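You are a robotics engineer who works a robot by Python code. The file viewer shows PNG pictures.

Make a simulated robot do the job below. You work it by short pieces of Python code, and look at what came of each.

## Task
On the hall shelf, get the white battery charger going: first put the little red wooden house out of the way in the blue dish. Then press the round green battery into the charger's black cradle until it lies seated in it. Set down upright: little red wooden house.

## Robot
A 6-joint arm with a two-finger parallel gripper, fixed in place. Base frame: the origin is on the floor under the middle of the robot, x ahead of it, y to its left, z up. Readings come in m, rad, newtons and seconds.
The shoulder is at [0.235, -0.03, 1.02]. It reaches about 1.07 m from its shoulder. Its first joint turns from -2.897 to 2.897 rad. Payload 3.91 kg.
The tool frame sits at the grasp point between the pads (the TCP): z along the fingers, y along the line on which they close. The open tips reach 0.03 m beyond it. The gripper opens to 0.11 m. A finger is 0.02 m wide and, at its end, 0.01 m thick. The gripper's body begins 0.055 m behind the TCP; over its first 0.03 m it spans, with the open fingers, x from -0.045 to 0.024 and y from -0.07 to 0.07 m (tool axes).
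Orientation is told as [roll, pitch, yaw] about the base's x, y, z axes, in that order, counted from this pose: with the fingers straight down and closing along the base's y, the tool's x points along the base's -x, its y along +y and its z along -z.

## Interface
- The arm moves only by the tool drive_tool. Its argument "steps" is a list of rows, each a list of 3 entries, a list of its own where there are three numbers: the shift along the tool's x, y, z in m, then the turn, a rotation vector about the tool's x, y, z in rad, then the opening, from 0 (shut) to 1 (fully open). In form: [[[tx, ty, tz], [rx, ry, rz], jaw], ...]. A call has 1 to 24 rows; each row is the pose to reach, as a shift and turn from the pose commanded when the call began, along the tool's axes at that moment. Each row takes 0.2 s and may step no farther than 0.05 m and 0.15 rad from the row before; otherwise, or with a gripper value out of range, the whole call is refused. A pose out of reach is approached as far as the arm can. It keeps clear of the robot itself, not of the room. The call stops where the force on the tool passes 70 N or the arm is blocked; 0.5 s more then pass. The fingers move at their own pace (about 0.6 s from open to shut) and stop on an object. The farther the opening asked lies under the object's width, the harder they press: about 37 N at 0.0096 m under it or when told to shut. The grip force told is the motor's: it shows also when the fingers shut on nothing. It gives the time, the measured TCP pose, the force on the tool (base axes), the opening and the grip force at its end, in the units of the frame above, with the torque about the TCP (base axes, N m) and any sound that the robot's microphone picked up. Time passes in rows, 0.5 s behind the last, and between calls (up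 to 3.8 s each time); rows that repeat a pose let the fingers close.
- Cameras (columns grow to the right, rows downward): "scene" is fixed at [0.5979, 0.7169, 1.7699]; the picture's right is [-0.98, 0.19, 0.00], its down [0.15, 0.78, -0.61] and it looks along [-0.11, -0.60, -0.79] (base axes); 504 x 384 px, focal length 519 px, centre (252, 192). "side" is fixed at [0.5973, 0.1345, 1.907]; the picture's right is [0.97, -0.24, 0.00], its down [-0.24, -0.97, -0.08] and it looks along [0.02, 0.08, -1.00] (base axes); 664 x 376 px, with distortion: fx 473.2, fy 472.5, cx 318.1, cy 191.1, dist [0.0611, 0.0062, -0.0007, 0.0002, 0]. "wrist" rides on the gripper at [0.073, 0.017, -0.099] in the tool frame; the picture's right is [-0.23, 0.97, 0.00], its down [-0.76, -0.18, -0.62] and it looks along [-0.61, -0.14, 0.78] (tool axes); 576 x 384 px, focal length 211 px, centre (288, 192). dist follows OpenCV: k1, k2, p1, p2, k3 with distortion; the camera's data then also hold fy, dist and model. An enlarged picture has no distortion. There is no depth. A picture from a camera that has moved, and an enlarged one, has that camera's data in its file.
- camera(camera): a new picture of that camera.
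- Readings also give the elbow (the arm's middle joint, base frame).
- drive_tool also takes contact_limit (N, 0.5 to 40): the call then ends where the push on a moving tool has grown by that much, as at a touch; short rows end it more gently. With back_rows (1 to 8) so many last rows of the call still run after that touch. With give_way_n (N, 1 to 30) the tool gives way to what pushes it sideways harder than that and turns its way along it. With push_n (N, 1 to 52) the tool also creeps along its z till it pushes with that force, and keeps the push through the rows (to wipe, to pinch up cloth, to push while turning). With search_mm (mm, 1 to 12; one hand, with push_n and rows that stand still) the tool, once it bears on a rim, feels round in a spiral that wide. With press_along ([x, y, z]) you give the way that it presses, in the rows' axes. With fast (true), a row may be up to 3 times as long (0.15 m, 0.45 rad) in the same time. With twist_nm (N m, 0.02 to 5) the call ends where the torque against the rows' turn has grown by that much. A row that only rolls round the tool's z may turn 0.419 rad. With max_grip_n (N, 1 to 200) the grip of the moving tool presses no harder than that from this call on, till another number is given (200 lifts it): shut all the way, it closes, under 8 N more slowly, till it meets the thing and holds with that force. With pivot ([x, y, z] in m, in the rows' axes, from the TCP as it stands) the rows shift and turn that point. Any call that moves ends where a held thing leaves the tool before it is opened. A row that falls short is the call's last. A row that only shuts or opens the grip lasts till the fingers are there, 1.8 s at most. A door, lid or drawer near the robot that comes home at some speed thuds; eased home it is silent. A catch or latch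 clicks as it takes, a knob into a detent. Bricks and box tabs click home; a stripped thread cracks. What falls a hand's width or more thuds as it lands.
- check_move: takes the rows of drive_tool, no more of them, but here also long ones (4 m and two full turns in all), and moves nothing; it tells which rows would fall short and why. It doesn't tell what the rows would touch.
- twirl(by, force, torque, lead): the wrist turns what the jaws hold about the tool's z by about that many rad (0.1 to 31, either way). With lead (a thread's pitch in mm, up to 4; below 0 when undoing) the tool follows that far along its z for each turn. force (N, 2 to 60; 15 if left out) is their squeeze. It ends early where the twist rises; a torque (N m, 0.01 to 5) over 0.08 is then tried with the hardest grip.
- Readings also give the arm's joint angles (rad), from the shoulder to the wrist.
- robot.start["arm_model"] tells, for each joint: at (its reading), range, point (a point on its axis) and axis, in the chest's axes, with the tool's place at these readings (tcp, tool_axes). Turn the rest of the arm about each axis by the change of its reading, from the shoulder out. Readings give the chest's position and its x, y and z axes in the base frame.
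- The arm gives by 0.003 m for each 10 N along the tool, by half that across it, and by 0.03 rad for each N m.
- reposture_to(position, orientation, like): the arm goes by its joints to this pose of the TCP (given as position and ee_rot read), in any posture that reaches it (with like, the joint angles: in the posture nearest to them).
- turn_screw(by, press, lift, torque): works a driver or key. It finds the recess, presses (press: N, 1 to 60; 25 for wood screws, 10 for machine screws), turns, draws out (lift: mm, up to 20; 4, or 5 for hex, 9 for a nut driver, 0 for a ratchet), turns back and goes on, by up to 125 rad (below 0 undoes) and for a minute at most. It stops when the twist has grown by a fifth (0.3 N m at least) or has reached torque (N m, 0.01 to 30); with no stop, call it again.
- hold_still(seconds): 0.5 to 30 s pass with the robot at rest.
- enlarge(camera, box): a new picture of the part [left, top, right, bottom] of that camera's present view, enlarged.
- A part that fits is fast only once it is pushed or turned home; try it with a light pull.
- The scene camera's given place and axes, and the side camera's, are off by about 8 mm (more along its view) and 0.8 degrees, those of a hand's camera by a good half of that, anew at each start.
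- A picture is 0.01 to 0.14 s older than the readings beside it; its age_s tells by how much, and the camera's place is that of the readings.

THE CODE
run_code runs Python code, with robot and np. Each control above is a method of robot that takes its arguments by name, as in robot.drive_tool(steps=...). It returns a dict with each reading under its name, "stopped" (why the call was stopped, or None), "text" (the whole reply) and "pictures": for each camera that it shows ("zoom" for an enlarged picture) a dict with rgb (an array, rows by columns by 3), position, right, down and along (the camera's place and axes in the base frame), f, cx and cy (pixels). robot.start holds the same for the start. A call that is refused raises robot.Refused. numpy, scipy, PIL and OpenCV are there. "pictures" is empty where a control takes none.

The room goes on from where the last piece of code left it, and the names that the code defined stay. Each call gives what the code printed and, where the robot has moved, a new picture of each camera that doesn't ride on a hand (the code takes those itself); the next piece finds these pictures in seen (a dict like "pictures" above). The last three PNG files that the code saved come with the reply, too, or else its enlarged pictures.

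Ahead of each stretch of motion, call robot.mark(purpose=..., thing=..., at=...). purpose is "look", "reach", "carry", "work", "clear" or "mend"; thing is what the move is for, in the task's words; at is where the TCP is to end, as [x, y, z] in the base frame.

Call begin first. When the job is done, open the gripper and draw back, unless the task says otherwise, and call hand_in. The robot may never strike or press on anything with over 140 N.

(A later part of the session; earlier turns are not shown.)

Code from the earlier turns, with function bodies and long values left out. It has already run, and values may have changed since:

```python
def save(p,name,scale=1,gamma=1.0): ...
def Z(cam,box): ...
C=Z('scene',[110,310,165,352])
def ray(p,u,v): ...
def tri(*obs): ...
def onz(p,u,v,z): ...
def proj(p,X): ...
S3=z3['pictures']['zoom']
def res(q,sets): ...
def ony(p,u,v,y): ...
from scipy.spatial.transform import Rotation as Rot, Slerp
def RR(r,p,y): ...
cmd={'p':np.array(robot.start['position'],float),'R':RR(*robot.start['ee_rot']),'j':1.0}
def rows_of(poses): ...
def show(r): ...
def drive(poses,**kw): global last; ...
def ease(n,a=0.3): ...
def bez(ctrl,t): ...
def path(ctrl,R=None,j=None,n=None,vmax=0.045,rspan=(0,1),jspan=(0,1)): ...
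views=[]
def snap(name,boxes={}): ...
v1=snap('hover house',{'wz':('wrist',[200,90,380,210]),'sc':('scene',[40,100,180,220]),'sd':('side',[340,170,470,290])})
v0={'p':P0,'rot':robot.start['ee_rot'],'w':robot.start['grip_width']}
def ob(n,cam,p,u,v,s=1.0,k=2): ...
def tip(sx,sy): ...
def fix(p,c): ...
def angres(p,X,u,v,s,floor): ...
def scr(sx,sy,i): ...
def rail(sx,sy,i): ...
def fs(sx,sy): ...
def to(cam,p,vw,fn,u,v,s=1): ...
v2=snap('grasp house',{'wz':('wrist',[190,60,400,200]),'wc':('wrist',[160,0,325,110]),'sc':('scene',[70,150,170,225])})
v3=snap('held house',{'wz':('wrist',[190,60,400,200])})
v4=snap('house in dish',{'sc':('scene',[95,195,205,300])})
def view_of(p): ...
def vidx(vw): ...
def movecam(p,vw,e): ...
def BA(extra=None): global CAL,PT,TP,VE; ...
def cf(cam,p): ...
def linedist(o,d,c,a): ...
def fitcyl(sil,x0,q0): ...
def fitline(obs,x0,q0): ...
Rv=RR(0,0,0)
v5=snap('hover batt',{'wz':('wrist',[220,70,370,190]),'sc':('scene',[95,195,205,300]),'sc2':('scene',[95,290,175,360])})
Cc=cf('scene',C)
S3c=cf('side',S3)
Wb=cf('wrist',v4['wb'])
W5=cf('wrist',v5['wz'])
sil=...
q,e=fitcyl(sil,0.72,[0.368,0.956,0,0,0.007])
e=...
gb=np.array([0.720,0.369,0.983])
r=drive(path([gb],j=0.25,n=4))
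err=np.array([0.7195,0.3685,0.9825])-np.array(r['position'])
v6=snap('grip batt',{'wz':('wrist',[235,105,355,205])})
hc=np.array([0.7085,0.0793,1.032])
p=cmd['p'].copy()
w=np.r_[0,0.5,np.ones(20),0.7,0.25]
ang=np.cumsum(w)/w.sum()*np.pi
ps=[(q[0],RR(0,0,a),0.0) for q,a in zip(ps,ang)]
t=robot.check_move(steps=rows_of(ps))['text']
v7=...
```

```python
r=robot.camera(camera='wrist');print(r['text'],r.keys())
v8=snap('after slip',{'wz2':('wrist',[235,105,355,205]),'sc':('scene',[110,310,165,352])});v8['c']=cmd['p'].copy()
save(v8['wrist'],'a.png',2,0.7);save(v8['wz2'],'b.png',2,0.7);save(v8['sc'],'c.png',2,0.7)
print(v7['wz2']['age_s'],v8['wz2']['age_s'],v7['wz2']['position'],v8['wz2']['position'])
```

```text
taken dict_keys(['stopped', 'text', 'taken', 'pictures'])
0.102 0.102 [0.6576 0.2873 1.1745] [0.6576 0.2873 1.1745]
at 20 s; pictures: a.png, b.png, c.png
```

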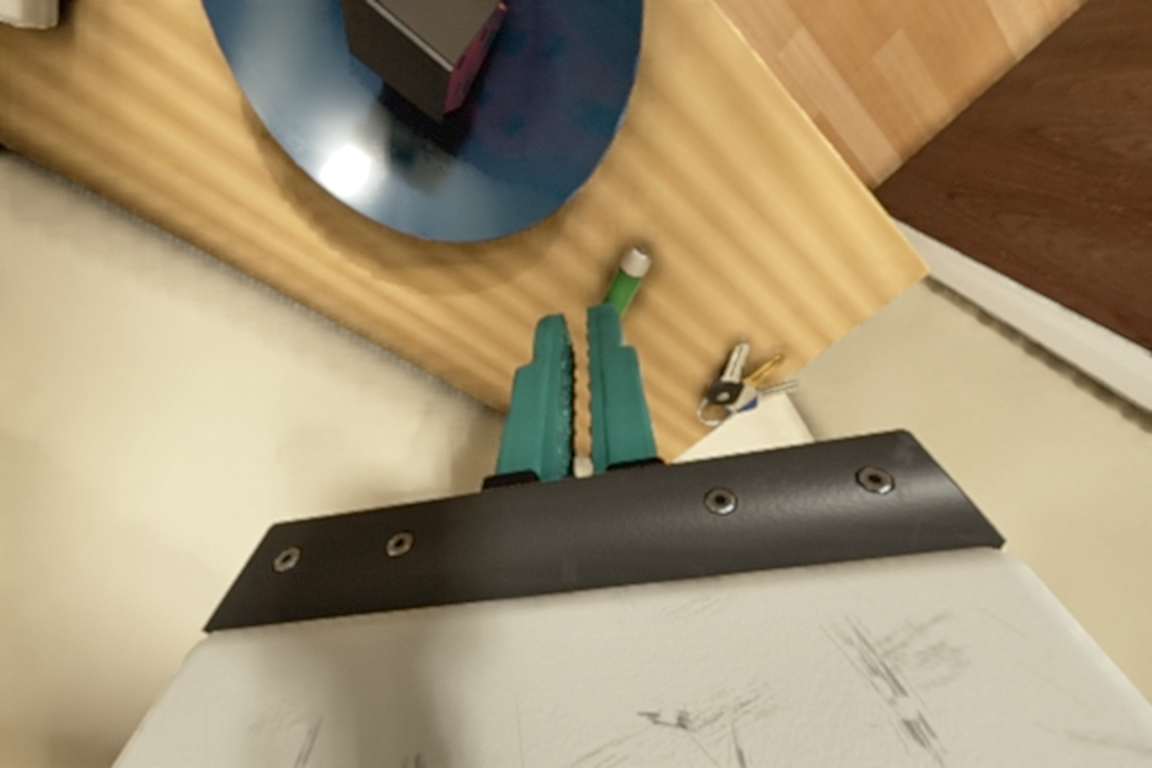

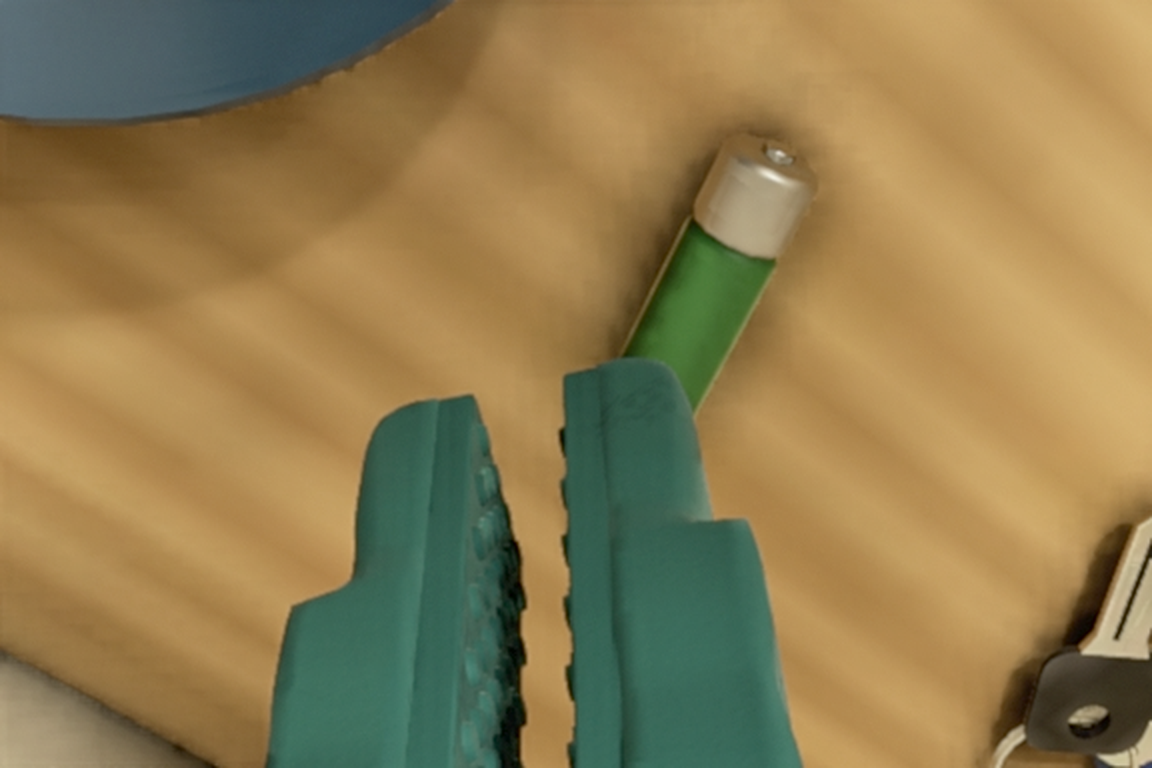

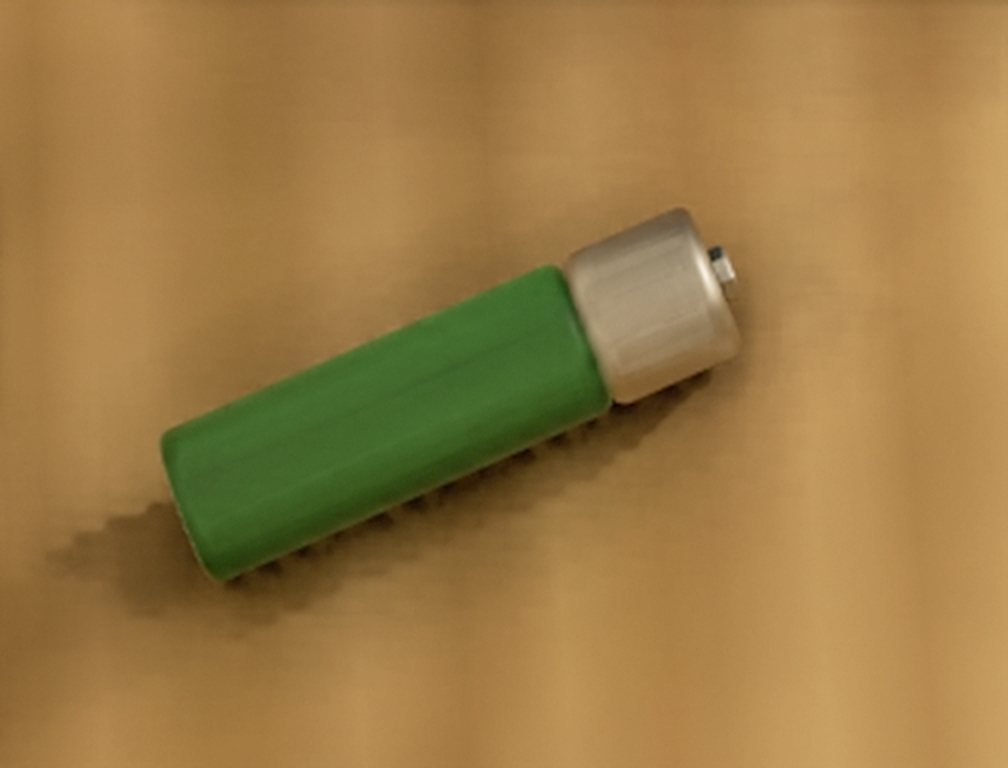

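```python
def toolcam(p,vw):
    q=fix(p,CAL[2]);R=RR(*vw['rot']);q=dict(q)
    q.update(position=R.T@(q['position']-vw['p']),right=R.T@q['right'],down=R.T@q['down'],along=R.T@q['along']);return q
T6=toolcam(v6['wz'],v6);T8=toolcam(v8['wz2'],v8);T5=toolcam(v5['wz'],v5);T1=toolcam(v1['wz'],v1)
print('w .0609',onz(T1,850/2,357/2,.03),onz(T1,288/2,472/2,.03))
print('w .0367',onz(T5,703/2,508/2,.03),onz(T5,358/2,580/2,.03))
print('w .0132',onz(T6,597/2,367/2,.03),onz(T6,436/2,403/2,.03))
print('w 0',onz(T8,563/2,376/2,.03),onz(T8,472/2,394/2,.03))
for z in (0.024,0.026,0.028,0.03): print('nub in tool',onz(T6,477/2,250/2,z))
W8=cf('wrist',v8['wrist']);print('shelf corner pred',proj(W8,[0.6101,0.4985,0.948])*2,'seen (929,274)')
S8=cf('scene',v8['sc']);W8z=cf('wrist',v8['wz2'])
print('nub',onz(S8,728/2,268/2,0.956),onz(W8z,781/2,150/2,0.956),tri((S8,728/2,268/2),(W8z,781/2,150/2)))
a=onz(S8,(165+225)/4,(433+582)/4,0.956);b=onz(S8,(680+737)/4,(208+353)/4,0.956);print(a,b,np.arctan2(*(a-b)[1::-1]))
```

```text
w .0609 [0.0094 0.0308 0.03  ] [ 0.0095 -0.0316  0.03  ]
w .0367 [0.0098 0.0202 0.03  ] [ 0.0096 -0.0186  0.03  ]
w .0132 [0.01   0.0081 0.03  ] [ 0.0098 -0.0071  0.03  ]
w 0 [0.0083 0.0055 0.03  ] [ 0.0084 -0.0031  0.03  ]
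nub in tool [0.0258 0.001  0.024 ]
nub in tool [0.025  0.0008 0.026 ]
nub in tool [0.0241 0.0005 0.028 ]
nub in tool [0.0233 0.0002 0.03  ]
shelf corner pred [925.8402 270.0886] seen (929,274)
nub [0.6991 0.3594 0.956 ] [0.6983 0.3617 0.956 ] (array([0.6983, 0.3607, 0.9587]), [array([-0.0005,  0.    , -0.0001]), array([ 0.0005, -0.    ,  0.0001])])
[0.7464 0.3729 0.956 ] [0.7009 0.3602 0.956 ] 0.2710773469399595
at 20 s; pictures: none, as the robot has not moved
```

```python
views.remove(v7) if False else None
Rb=RR(0,0,0.271);gb=np.array([0.7228,0.3668,0.980])
robot.mark(purpose='mend',thing='round green battery',at=list(gb))
drive(path([gb+[0,0,0.07],gb+[0,0,0.045],gb+[0,0,0.005]],R=Rb,j=0.3,n=9,rspan=(0,0.75),jspan=(0,0.15)),max_grip_n=200)
drive([(gb+[0,0,dz],Rb,0.3) for dz in (0.003,0.0015,0,-0.001,-0.002,-0.003,-0.004,-0.005,-0.006,-0.007,-0.008)],contact_limit=3)
v9=snap('at shelf',{'wz':('wrist',[235,105,355,205])})
save(v9['wz'],'a.png',2,0.7)
```

```text
time: 22.7
position: [0.7229, 0.368, 0.9852]
ee_rot: [-0.001, -0.001, 0.275]
force: [-1.1, -0.7, -0.1]
torque: [0.01, 0.0, -0.02]
grip_width: 0.0329
grasp_force: 0.0
joint angles: [-0.684, 0.494, 0.0, 1.621, 0.002, 1.026, 0.41]
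elbow: [0.4195, 0.1222, 1.378]
joints allow a turn about the tool's z of: [2.443, -3.316]
chest position: [0.2353, 0.0006, 1.0195]
chest axes: [[1.0, 0.0, -0.0001], [0.0, 1.0, -0.0001], [0.0001, 0.0001, 1.0]]
time: 24.5
position: [0.722, 0.3661, 0.9813]
ee_rot: [-0.001, -0.001, 0.275]
force: [-0.1, 0.2, 0.1]
torque: [-0.03, 0.01, 0.01]
grip_width: 0.0329
grasp_force: 0.1
joint angles: [-0.684, 0.499, 0.0, 1.63, 0.0, 1.012, 0.41]
elbow: [0.4241, 0.1239, 1.3784]
joints allow a turn about the tool's z of: [2.443, -3.316]
chest position: [0.2353, 0.0006, 1.0195]
chest axes: [[1.0, 0.0, -0.0001], [0.0, 1.0, -0.0001], [0.0001, 0.0001, 1.0]]
stopped in row 7: the force on the tool changed by as much as was asked; the commanded pose now lies on the row's line, as far along as the tool got
at 25 s; pictures: scene, side, a.png
```

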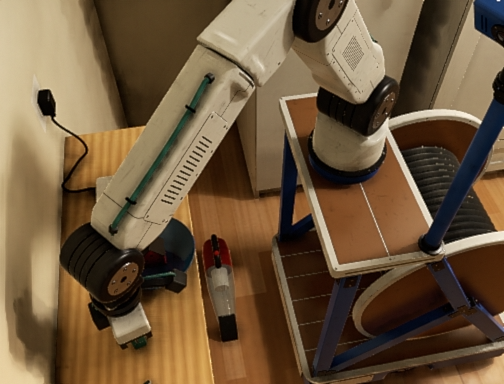

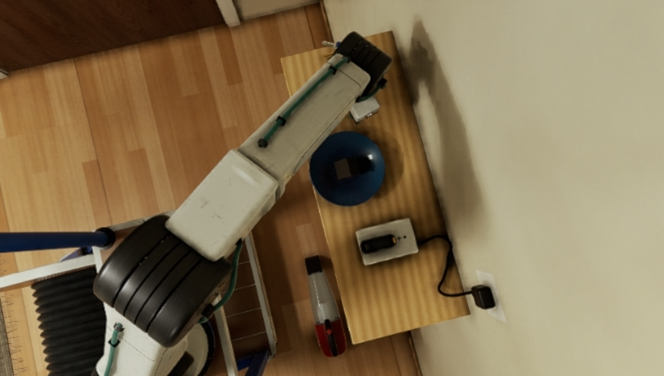

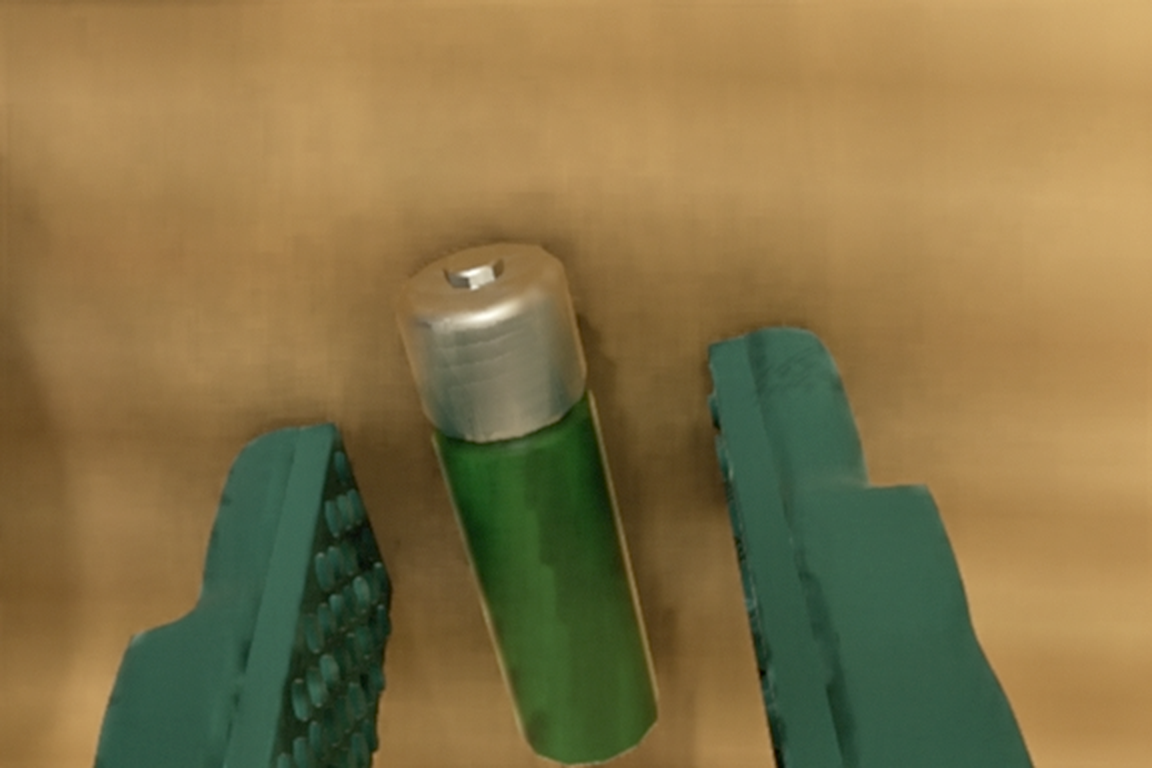

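```python
cmd.update(p=np.array([0.7225,0.3668,0.9810]),R=RR(-0.001,-0.001,0.274))
p=cmd['p'].copy();Rb=cmd['R']
robot.mark(purpose='mend',thing='round green battery',at=list(p+[0,0,0.012]))
drive([(p,Rb,0.0)])
va=snap('grip2',{'wz':('wrist',[235,105,355,205])})
drive([(p+[0,0,dz],Rb,0.0) for dz in (0.002,0.005,0.009,0.012)])
vb=snap('lift2',{'wz':('wrist',[235,105,355,205])})
save(va['wz'],'a.png',2,0.7);save(vb['wz'],'b.png',2,0.7)
```

```text
time: 25.7
position: [0.7221, 0.3663, 0.9813]
ee_rot: [-0.001, -0.001, 0.275]
force: [0.4, -0.2, 0.5]
mean force: [-0.25, 0.03, 0.67]
torque: [0.01, 0.01, 0.02]
grip_width: 0.0128
grasp_force: 37.2
joint angles: [-0.684, 0.499, 0.0, 1.628, 0.0, 1.012, 0.41]
elbow: [0.4241, 0.1239, 1.3784]
joints allow a turn about the tool's z of: [2.443, -3.316]
chest position: [0.2353, 0.0006, 1.0195]
chest axes: [[1.0, 0.0, -0.0001], [0.0, 1.0, -0.0001], [0.0001, 0.0001, 1.0]]
time: 26.8
position: [0.7241, 0.3663, 0.9918]
ee_rot: [-0.001, -0.001, 0.275]
force: [-0.2, -0.8, 0.1]
torque: [0.01, 0.0, -0.02]
grip_width: 0.0128
grasp_force: 37.3
joint angles: [-0.684, 0.489, 0.0, 1.616, 0.0, 1.037, 0.408]
elbow: [0.4179, 0.1207, 1.383]
joints allow a turn about the tool's z of: [2.443, -3.316]
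chest position: [0.2353, 0.0006, 1.0195]
chest axes: [[1.0, 0.0, -0.0001], [0.0, 1.0, -0.0001], [0.0001, 0.0001, 1.0]]
at 27 s; pictures: scene, side, a.png, b.png
```

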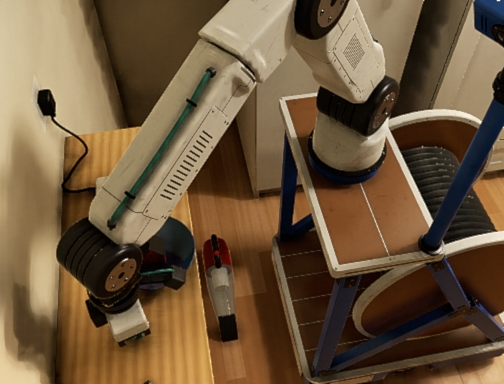

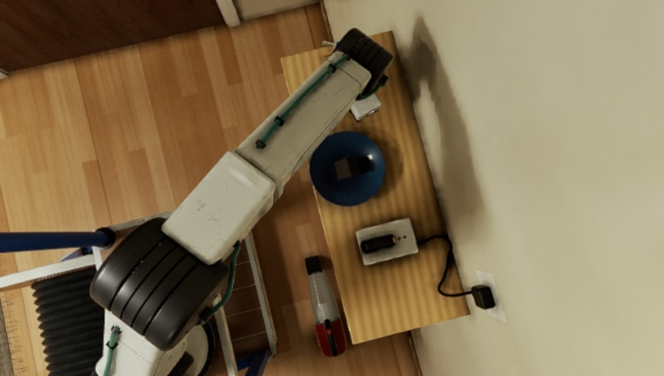

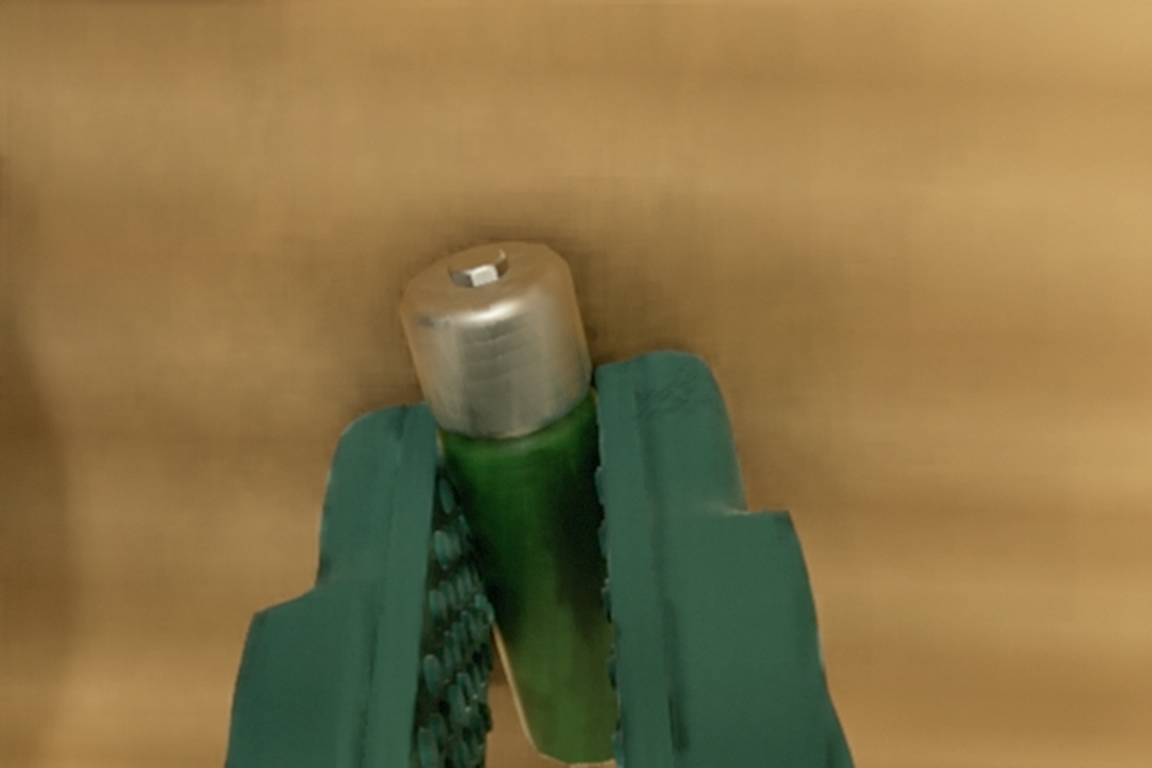

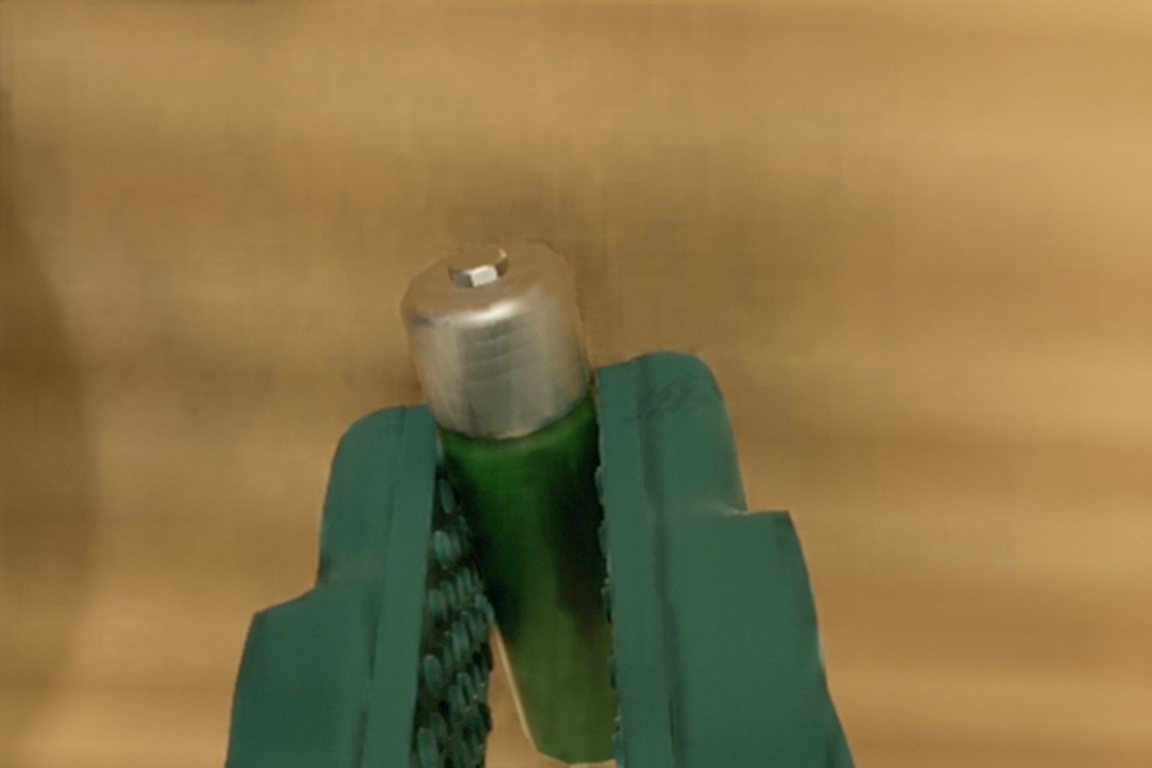

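```python
Tb=toolcam(vb['wz'],vb)
for z in (0.0225,0.0232,0.024): print('nub in tool',onz(Tb,478/2,266/2,z))
hc=np.array([0.7085,0.0793,1.031])
p=cmd['p'].copy()
ps=path([p+[0,0,0.09],p+[-0.003,-0.05,0.11],hc+[0,0.01,0.065],hc],n=22)
w=np.r_[0.25,0.7,np.ones(18),0.7,0.25];ang=0.274+np.cumsum(w)/w.sum()*(np.pi-0.274)
ps=[(q[0],RR(0,0,a),0.0) for q,a in zip(ps,ang)]
t=robot.check_move(steps=rows_of(ps))['text'];print(t)
low=min(q[0][2] for q in ps if 0.15<q[0][1]<0.33);print(low)
if 'every row is in reach' in t and low>1.055:
    robot.mark(purpose='carry',thing='round green battery',at=[0.709,0.0793,1.011])
    drive(ps)
    vc=snap('over cradle',{'wz':('wrist',[220,75,380,235]),'wz2':('wrist',[235,105,355,205]),'sc':('scene',[100,150,170,205])});vc['c']=cmd['p'].copy()
    save(vc['wz'],'a.png',2,0.7);save(vc['wz2'],'b.png',2,0.7);save(vc['sc'],'c.png',2,0.6)
```

```text
nub in tool [0.0264 0.0014 0.0225]
nub in tool [0.0261 0.0013 0.0232]
nub in tool [0.0257 0.0012 0.024 ]
every row is in reach
1.0711687681449835
time: 31.5
position: [0.7084, 0.0797, 1.0284]
ee_rot: [0.003, 0.002, 3.137]
force: [-1.4, 0.1, -0.3]
torque: [-0.02, 0.01, 0.03]
grip_width: 0.0128
grasp_force: 37.1
joint angles: [-0.23, 0.15, 0.0, 2.011, -0.003, 0.979, -2.904]
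elbow: [0.3343, -0.007, 1.4397]
joints allow a turn about the tool's z of: [5.934, 0.0]
chest position: [0.2353, 0.0005, 1.0195]
chest axes: [[1.0, 0.0, -0.0002], [0.0, 1.0, 0.0], [0.0002, 0.0, 1.0]]
at 32 s; pictures: scene, side, a.png, b.png, c.png
```

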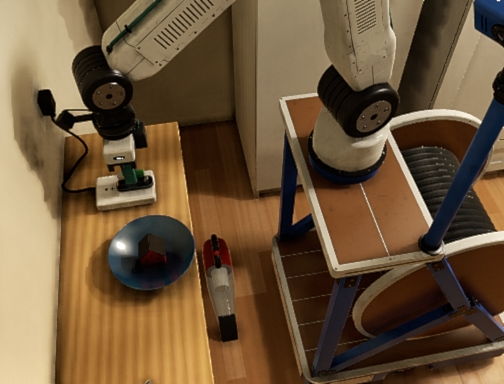

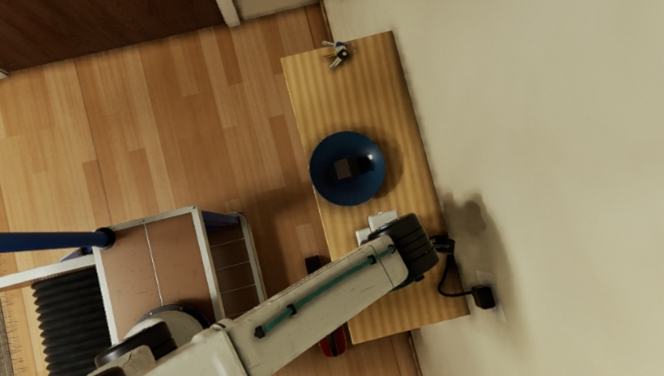

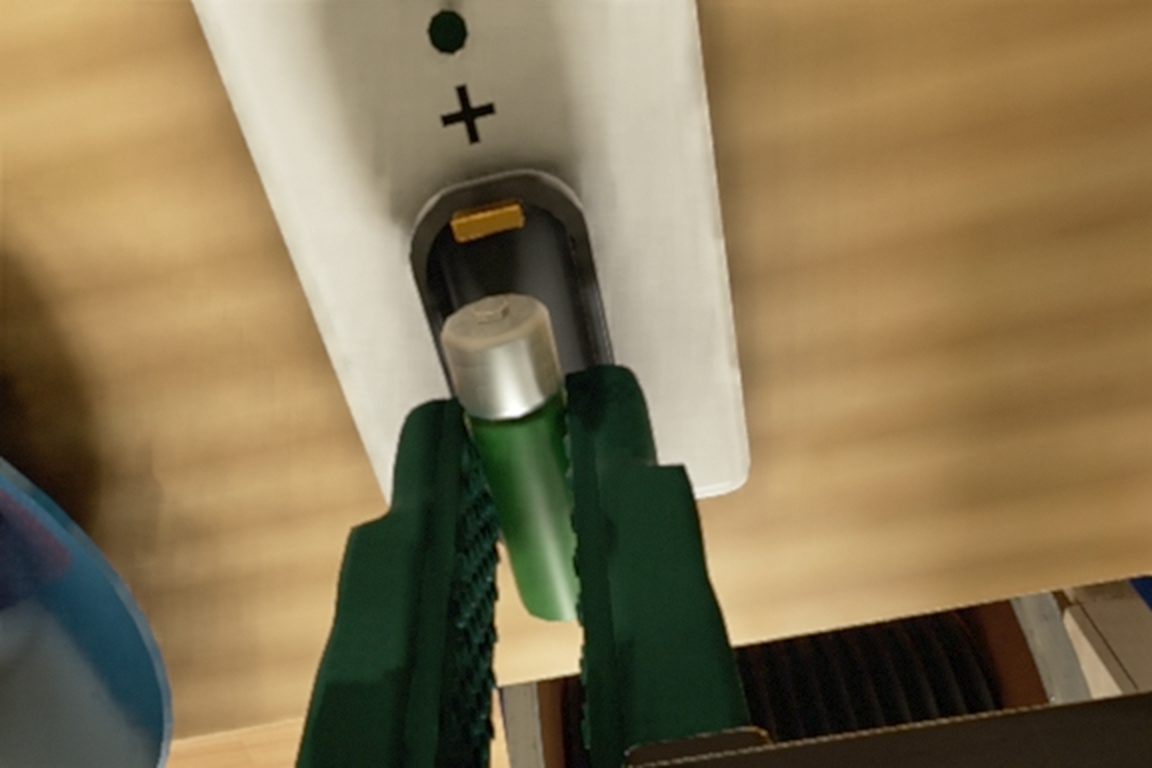

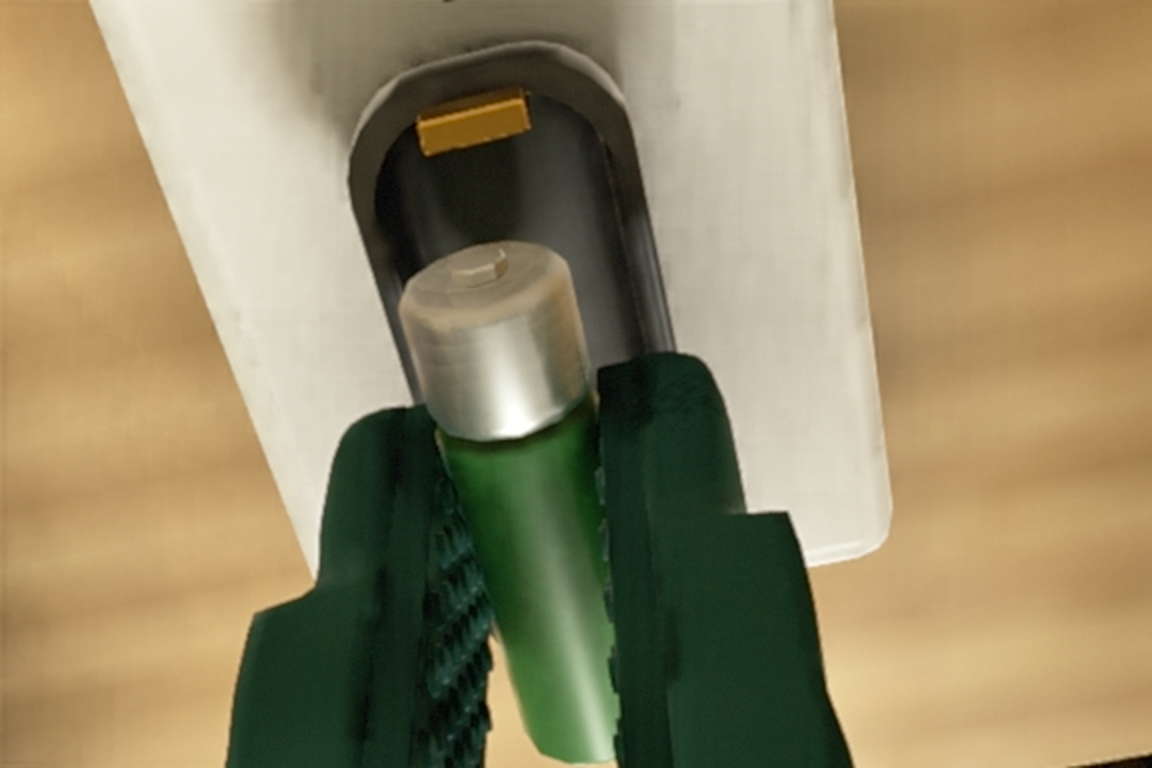

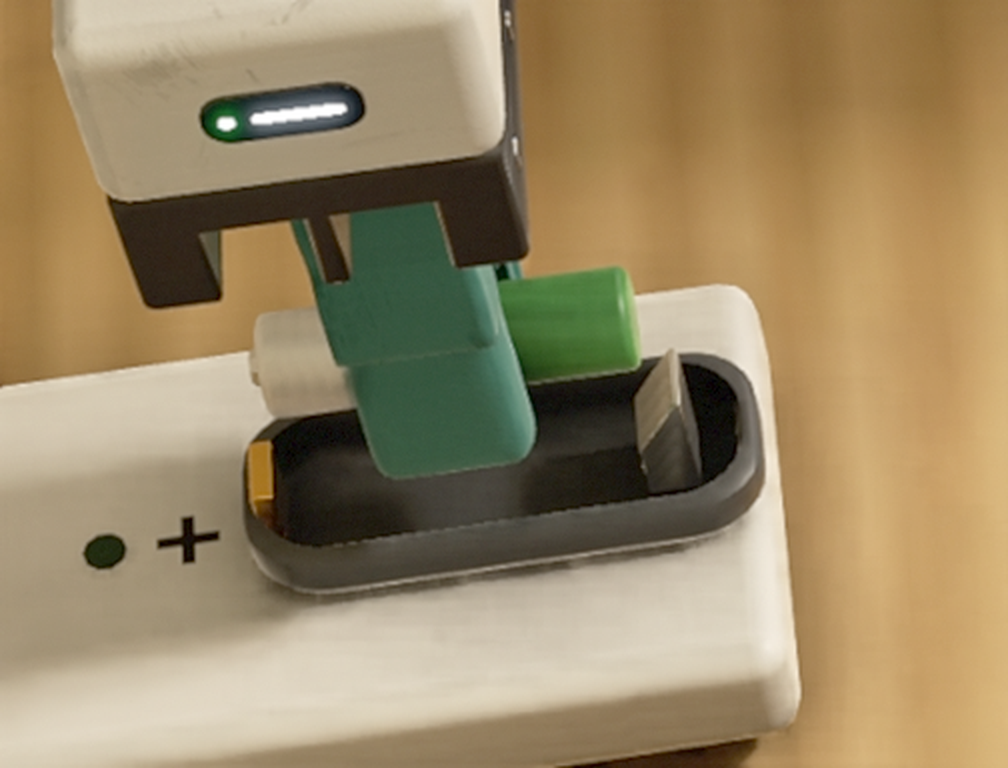

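```python
views[:]=[v0,v1,v2,v3,v4,v5,vc]
ob('gold','wrist',vc['wz2'],474,127,1.5);ob('plus','wrist',vc['wz'],468,114);ob('led','wrist',vc['wz'],448,32)
ob('plus','scene',vc['sc'],188,540);ob('led','scene',vc['sc'],104,551)
ob('nub2','wrist',vc['wz2'],479,262,2);ob('nub2','scene',vc['sc'],252,367,2)
to('scene',vc['sc'],vc,rail(1,-1,8),144,309,2);to('scene',vc['sc'],vc,rail(-1,-1,8),530,259,2)
to('scene',vc['sc'],vc,scr(-1,-1,5),516,147,2);to('scene',vc['sc'],vc,scr(-1,-1,4),508,19,2)
BA()
Sc=cf('scene',vc['sc']);Wc=cf('wrist',vc['wz2'])
sil=[(Sc,510/2,280/2),(Sc,615/2,266/2),(Sc,535/2,382/2),(Sc,630/2,370/2),(Sc,270/2,313/2),(Sc,285/2,417/2),(Wc,401/2,310/2),(Wc,528/2,735/2),(Wc,570/2,275/2),(Wc,591/2,380/2)]
q,e=fitcyl(sil,0.709,[0.079,1.005,0,0,0.007]);print('cyl',q,e)
print('minus end',ony(Sc,636/2,315/2,q[0]),'shoulder',ony(Sc,260/2,365/2,q[0]),'tool',vc['p']+VE[-1][:3])
```

```text
cost 53.51885591507261 
 [[ 0.0032  0.011   0.0071 -0.0066 -0.0042 -0.001 ]
 [-0.0004 -0.0007 -0.0017 -0.0008  0.002   0.006 ]
 [-0.0014 -0.0018 -0.0039  0.011  -0.0047 -0.0029]] [ 0.0095  0.0009  0.03    0.0235  0.0249  0.0455 -0.0639  0.0547 -0.0551
 -0.0738  0.0055  0.0163 -0.049 ] 
 [[ 0.0001  0.0001  0.0002  0.0002 -0.0007  0.0009]
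 [-0.0002  0.0009 -0.     -0.      0.0012 -0.0002]
 [-0.0002  0.0001 -0.0001  0.0022  0.0001 -0.0008]
 [ 0.0001 -0.0008  0.0003 -0.0003  0.      0.0001]
 [ 0.      0.0009 -0.0004  0.0006 -0.0008  0.0007]
 [ 0.0002 -0.0008 -0.0001 -0.001   0.0003  0.0003]
 [ 0.     -0.0005  0.0002  0.0001  0.      0.0002]]
gold [0.7365 0.0794 0.9847] [0.0004 0.0004 0.0007]
sp+ [0.6795 0.0844 0.9917] [0.0004 0.0004 0.0007]
sp- [0.6795 0.0743 0.9913] [0.0004 0.0004 0.0007]
spl+ [0.686  0.0841 0.9826] [0.0004 0.0004 0.0007]
spl- [0.6861 0.0744 0.9826] [0.0004 0.0004 0.0008]
plus [0.7489 0.0796 0.9724] [0.0004 0.0004 0.0007]
e-+ [0.741  0.1221 1.0063] [0.0004 0.0004 0.0007]
e-- [0.7409 0.087  1.0058] [0.0004 0.0004 0.0007]
e++ [0.7855 0.1217 1.0058] [0.0004 0.0005 0.0008]
e+- [0.7858 0.0867 1.005 ] [0.0005 0.0005 0.0008]
b-+ [0.7434 0.1204 0.973 ] [0.0004 0.0004 0.0008]
b-- [0.7442 0.0884 0.9714] [0.0005 0.0004 0.0012]
shelf-- [ 0.6102 -0.1007  0.9473] [0.0009 0.0027 0.003 ]
shelf+- [ 0.8495 -0.0999  0.9474] [0.0013 0.0026 0.0029]
shelf-+ [0.61   0.5001 0.9381] [0.0022 0.0021 0.0045]
nub [0.6944 0.3685 0.9563] [0.0005 0.0004 0.0008]
led [0.7601 0.0795 0.9725] [0.0004 0.0004 0.0008]
nub2 [0.733  0.0793 1.0063] [0.0005 0.0005 0.0009]
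  big t [-0.6461  1.2792 -0.0884 -1.9003 -0.4076 -0.9518  0.1123 -1.1316 -0.1422
  0.4156 -0.0489  0.03    0.0976]
  big ve [ 0.083   0.1194  0.3105  0.1099 -0.3511  0.4596 -0.2247  1.224  -0.0705
 -0.0243  0.5878 -0.0866 -0.2428  0.2013 -0.0957  1.1236  0.0418 -0.3959
  0.093  -1.0768  0.3926 -0.1438  0.0097  0.0618  0.0106  1.2981 -0.5285
  0.2846 -0.412   0.3479  0.252  -1.2118 -0.1866 -0.4963  0.1655  0.143
  0.069  -0.7099  0.3421  0.0446  0.0225  0.0775]
  big tool 33 wrist [3.3793 0.8245 1.7446]
cyl [ 0.0797  1.006  -0.0092 -0.0007  0.007 ] [ 0.     -0.     -0.0001  0.     -0.     -0.      0.0001 -0.      0.0001
 -0.0001]
minus end [0.6824 0.0797 1.0059] shoulder [0.732  0.0797 1.0067] tool [0.7084 0.0792 1.0286]
at 32 s; pictures: none, as the robot has not moved
```

```python
p=cmd['p'].copy();Rp=cmd['R']
robot.mark(purpose='carry',thing='round green battery',at=[0.709,0.0793,1.011])
drive([(p+[0.0007,0,-dz],Rp,0.0) for dz in (0.004,0.008,0.011,0.013,0.015,0.016,0.017)],contact_limit=14)
vd=snap('in cradle',{'wz2':('wrist',[235,105,355,205]),'sc':('scene',[100,150,170,205])});vd['c']=cmd['p'].copy()
save(vd['wz2'],'b.png',2,0.7);save(vd['sc'],'c.png',2,0.6)
```

```text
time: 33.3
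position: [0.7094, 0.0808, 1.014]
ee_rot: [0.003, 0.002, 3.135]
force: [0.7, 0.3, 0.5]
torque: [0.01, 0.0, -0.04]
grip_width: 0.0128
grasp_force: 37.0
joint angles: [-0.23, 0.169, 0.0, 2.026, -0.003, 0.944, -2.901]
elbow: [0.3461, -0.0041, 1.4367]
joints allow a turn about the tool's z of: [5.934, 0.0]
chest position: [0.2353, 0.0005, 1.0195]
chest axes: [[1.0, 0.0, -0.0001], [0.0, 1.0, 0.0], [0.0001, 0.0, 1.0]]
at 33 s; pictures: scene, side, b.png, c.png
```

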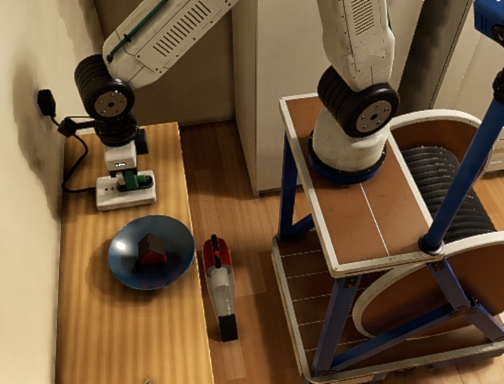

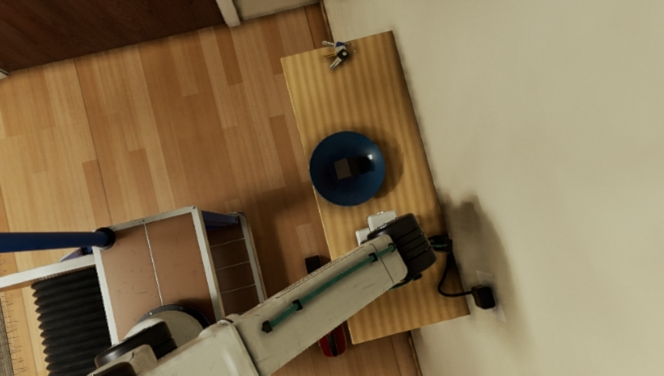

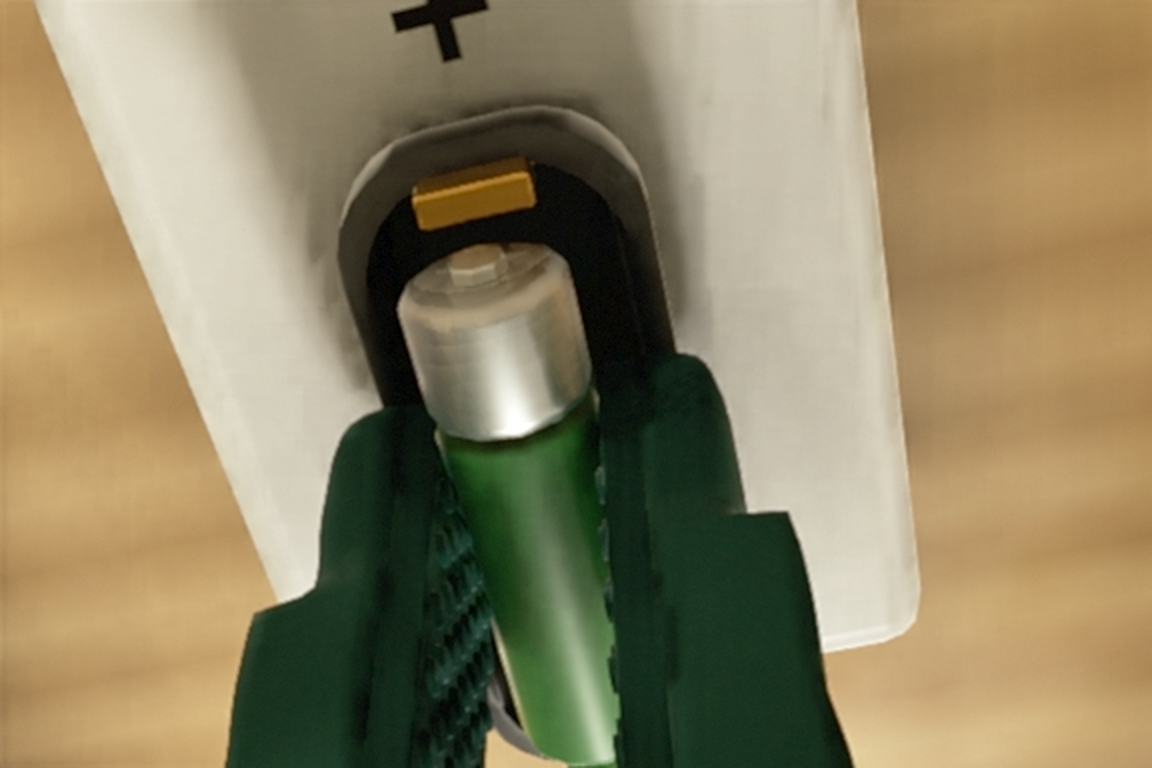

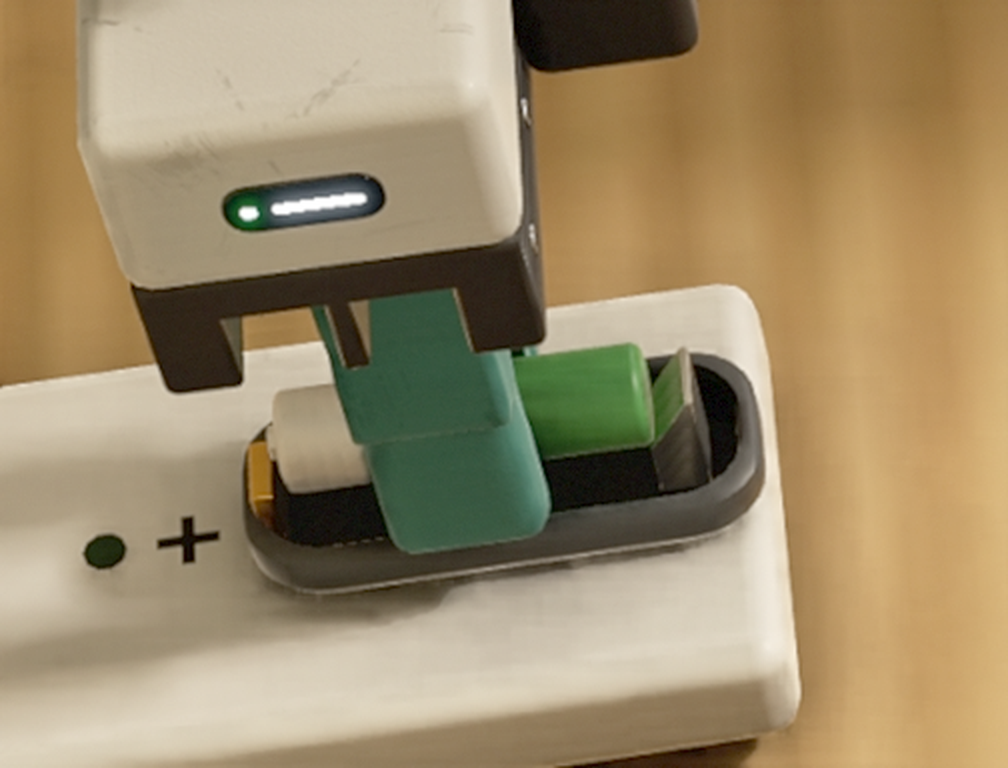

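```python
p=cmd['p'].copy()
robot.mark(purpose='work',thing='round green battery',at=[0.709,0.0793,1.010])
r=drive([(p+[0,-0.0003,-dz],Rp,0.0) for dz in (0.0015,0.003,0.004,0.005,0.006,0.007,0.008,0.009)],contact_limit=6)
if r['stopped']: cmd.update(p=np.array([p[0],p[1]-0.0003,r['position'][2]]),R=Rp)
ve=snap('in cradle2',{'wz2':('wrist',[235,85,355,205]),'sc':('scene',[100,150,170,205])});ve['c']=cmd['p'].copy()
save(ve['wz2'],'b.png',2,0.7);save(ve['sc'],'c.png',2,0.6)
```

```text
time: 34.7
position: [0.7073, 0.0793, 1.0121]
ee_rot: [0.003, 0.003, 3.135]
force: [1.6, -0.1, 2.2]
torque: [0.04, -0.03, -0.01]
grip_width: 0.0128
grasp_force: 37.2
joint angles: [-0.229, 0.169, 0.0, 2.03, -0.003, 0.939, -2.902]
elbow: [0.3452, -0.0042, 1.4356]
joints allow a turn about the tool's z of: [5.934, 0.0]
chest position: [0.2353, 0.0005, 1.0195]
chest axes: [[1.0, 0.0, -0.0001], [0.0, 1.0, 0.0], [0.0001, 0.0, 1.0]]
stopped in row 5: the force on the tool changed by as much as was asked; the commanded pose now lies on the row's line, as far along as the tool got
at 35 s; pictures: scene, side, b.png, c.png
```

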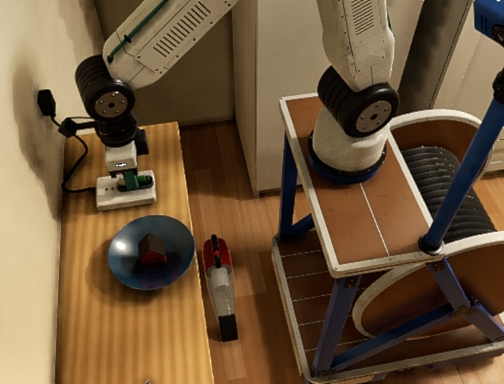

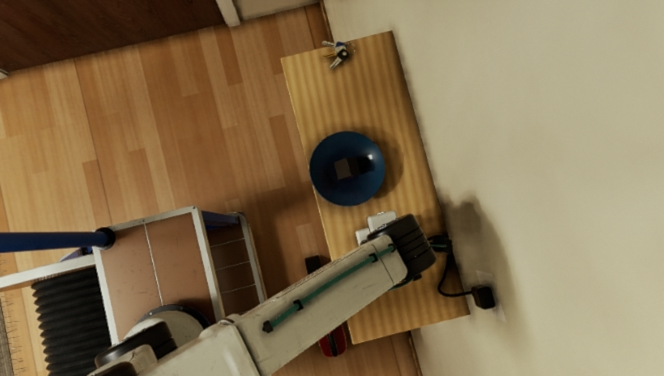

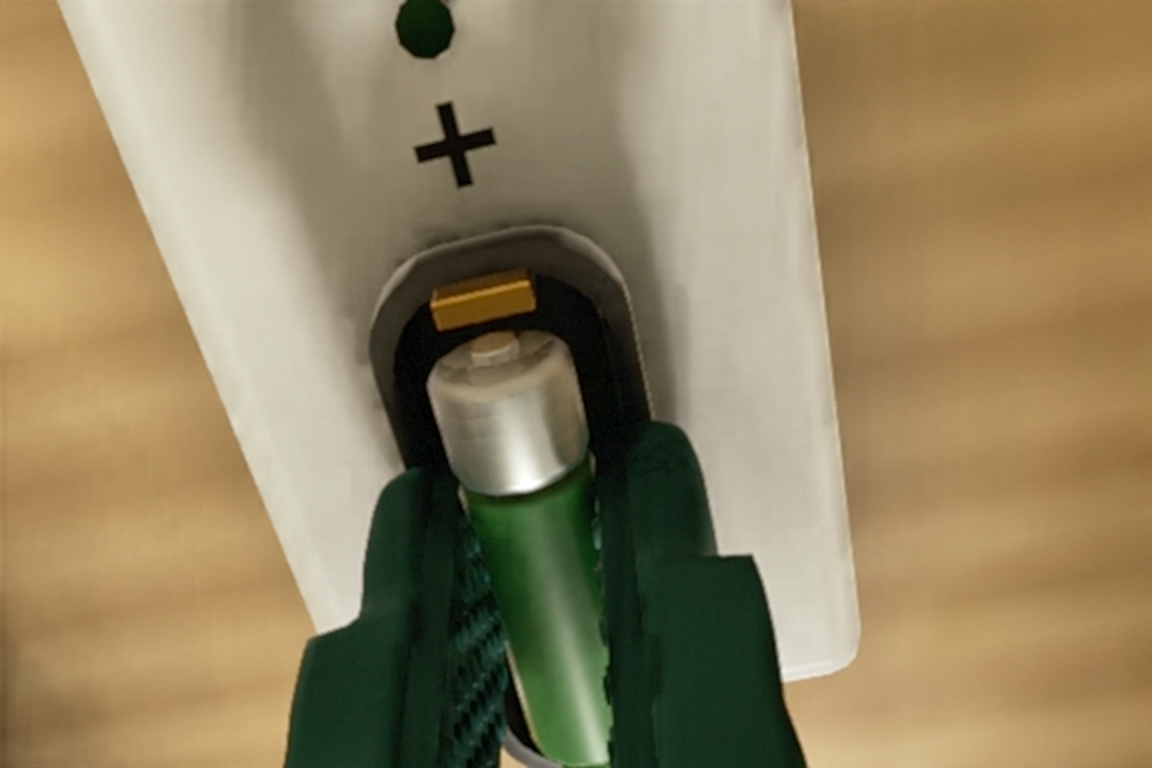

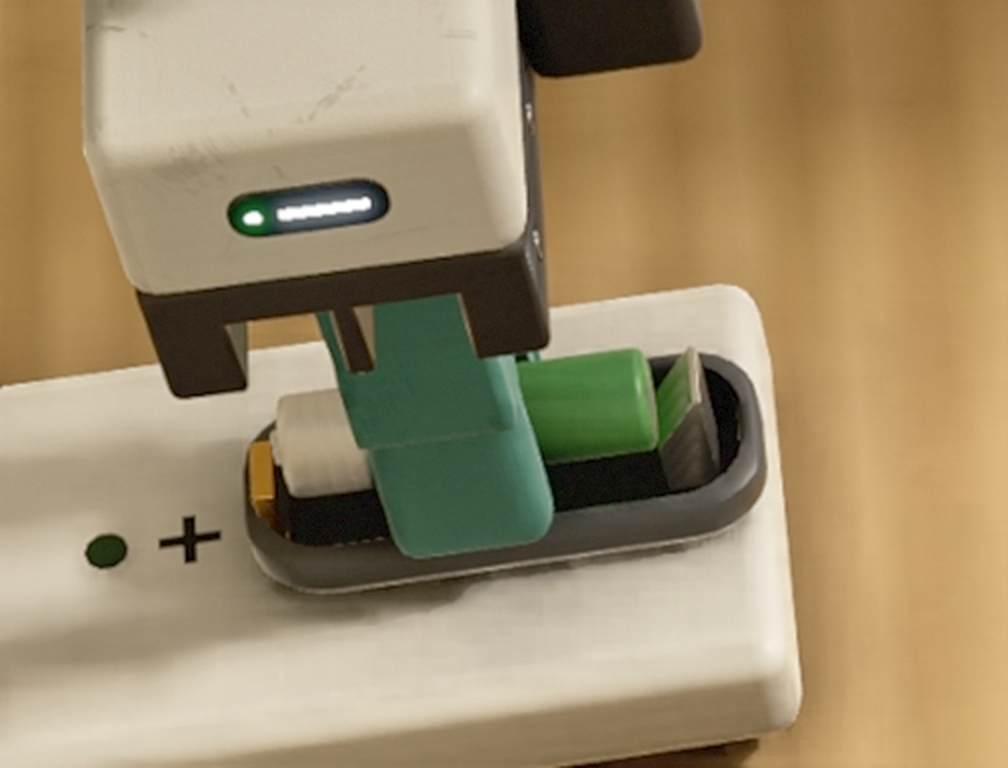

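```python
ve['s2']=Z('scene',[114,168,156,196]);save(ve['s2'],'a.png',2,0.6)
Se=cf('scene',ve['sc'])
print('nub',ony(Se,272/2,450/2,0.0795),'minus',ony(Se,653/2,397/2,0.0797),'sp+',ony(Se,698/2,403/2,0.0844),'plus',onz(Se,190/2,539/2,0.9724))
We=cf('wrist',ve['wz2']);print('gold by wrist',onz(We,484/2,305/2,0.9847))
```

```text
nub [0.7341 0.0795 0.9886] minus [0.683  0.0797 0.9885] sp+ [0.6767 0.0844 0.9915] plus [0.7485 0.0795 0.9724]
gold by wrist [0.7359 0.0801 0.9847]
at 35 s; pictures: a.png
```

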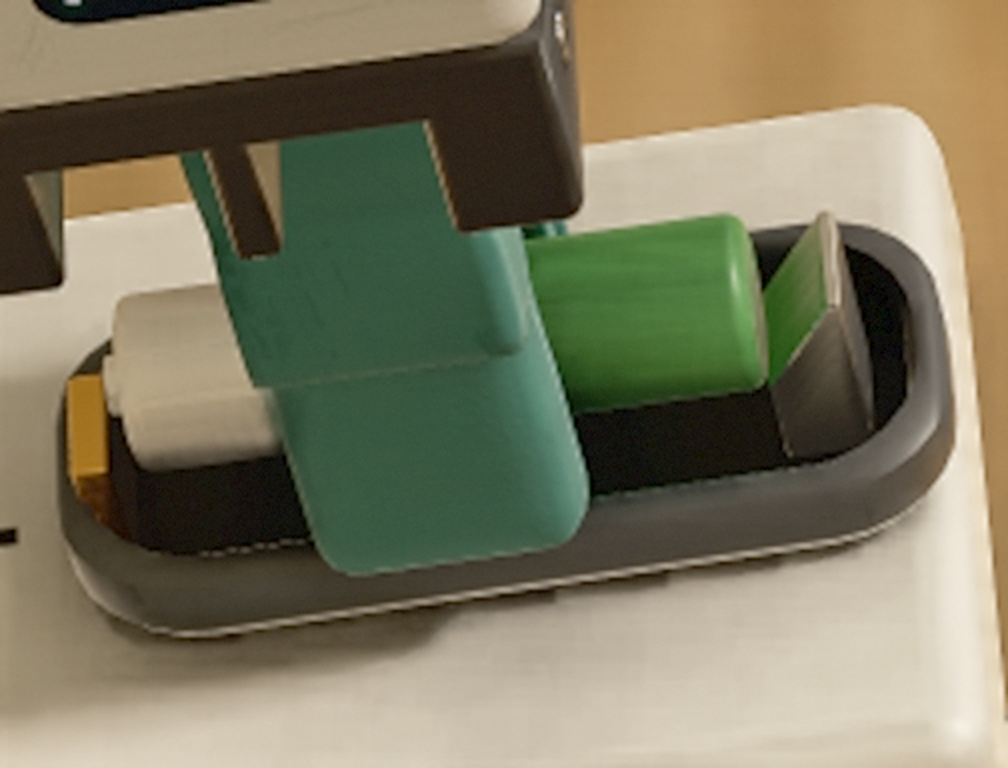

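```python
p=cmd['p'].copy();piv=p+[0.010,0,-0.031]
def tilt(th,d=(0,0,0)):
    Q=Rot.from_rotvec([0,th,0]).as_matrix();return piv+Q@(p-piv)+np.array(d),Q@Rp
ps=[(*tilt(0.045,(-0.0002,0,0.0003)),0.0),(*tilt(0.1,(-0.0005,0,0.0004)),0.0),(*tilt(0.14,(-0.0008,0,0.0004)),0.0)]
t=robot.check_move(steps=rows_of(ps))['text'];print(t)
if 'every row is in reach' in t:
    robot.mark(purpose='work',thing='round green battery',at=list(ps[-1][0]))
    drive(ps)
    vf=snap('tilted',{'wz2':('wrist',[235,85,355,205]),'sc':('scene',[114,168,156,196])})
    save(vf['wz2'],'b.png',2,0.7);save(vf['sc'],'c.png',2,0.6)
```

```text
every row is in reach
time: 35.7
position: [0.7117, 0.0791, 1.0124]
ee_rot: [0.003, -0.145, 3.14]
force: [1.4, -0.1, 2.1]
torque: [-0.07, -0.02, 0.03]
grip_width: 0.0128
grasp_force: 36.8
joint angles: [-0.213, 0.239, 0.0, 1.941, 0.031, 1.103, -2.943]
elbow: [0.3738, 0.0015, 1.4303]
joints allow a turn about the tool's z of: [5.934, 0.0]
chest position: [0.2354, 0.0006, 1.0195]
chest axes: [[1.0, 0.0, -0.0002], [0.0, 1.0, 0.0], [0.0002, 0.0, 1.0]]
at 36 s; pictures: scene, side, b.png, c.png
```

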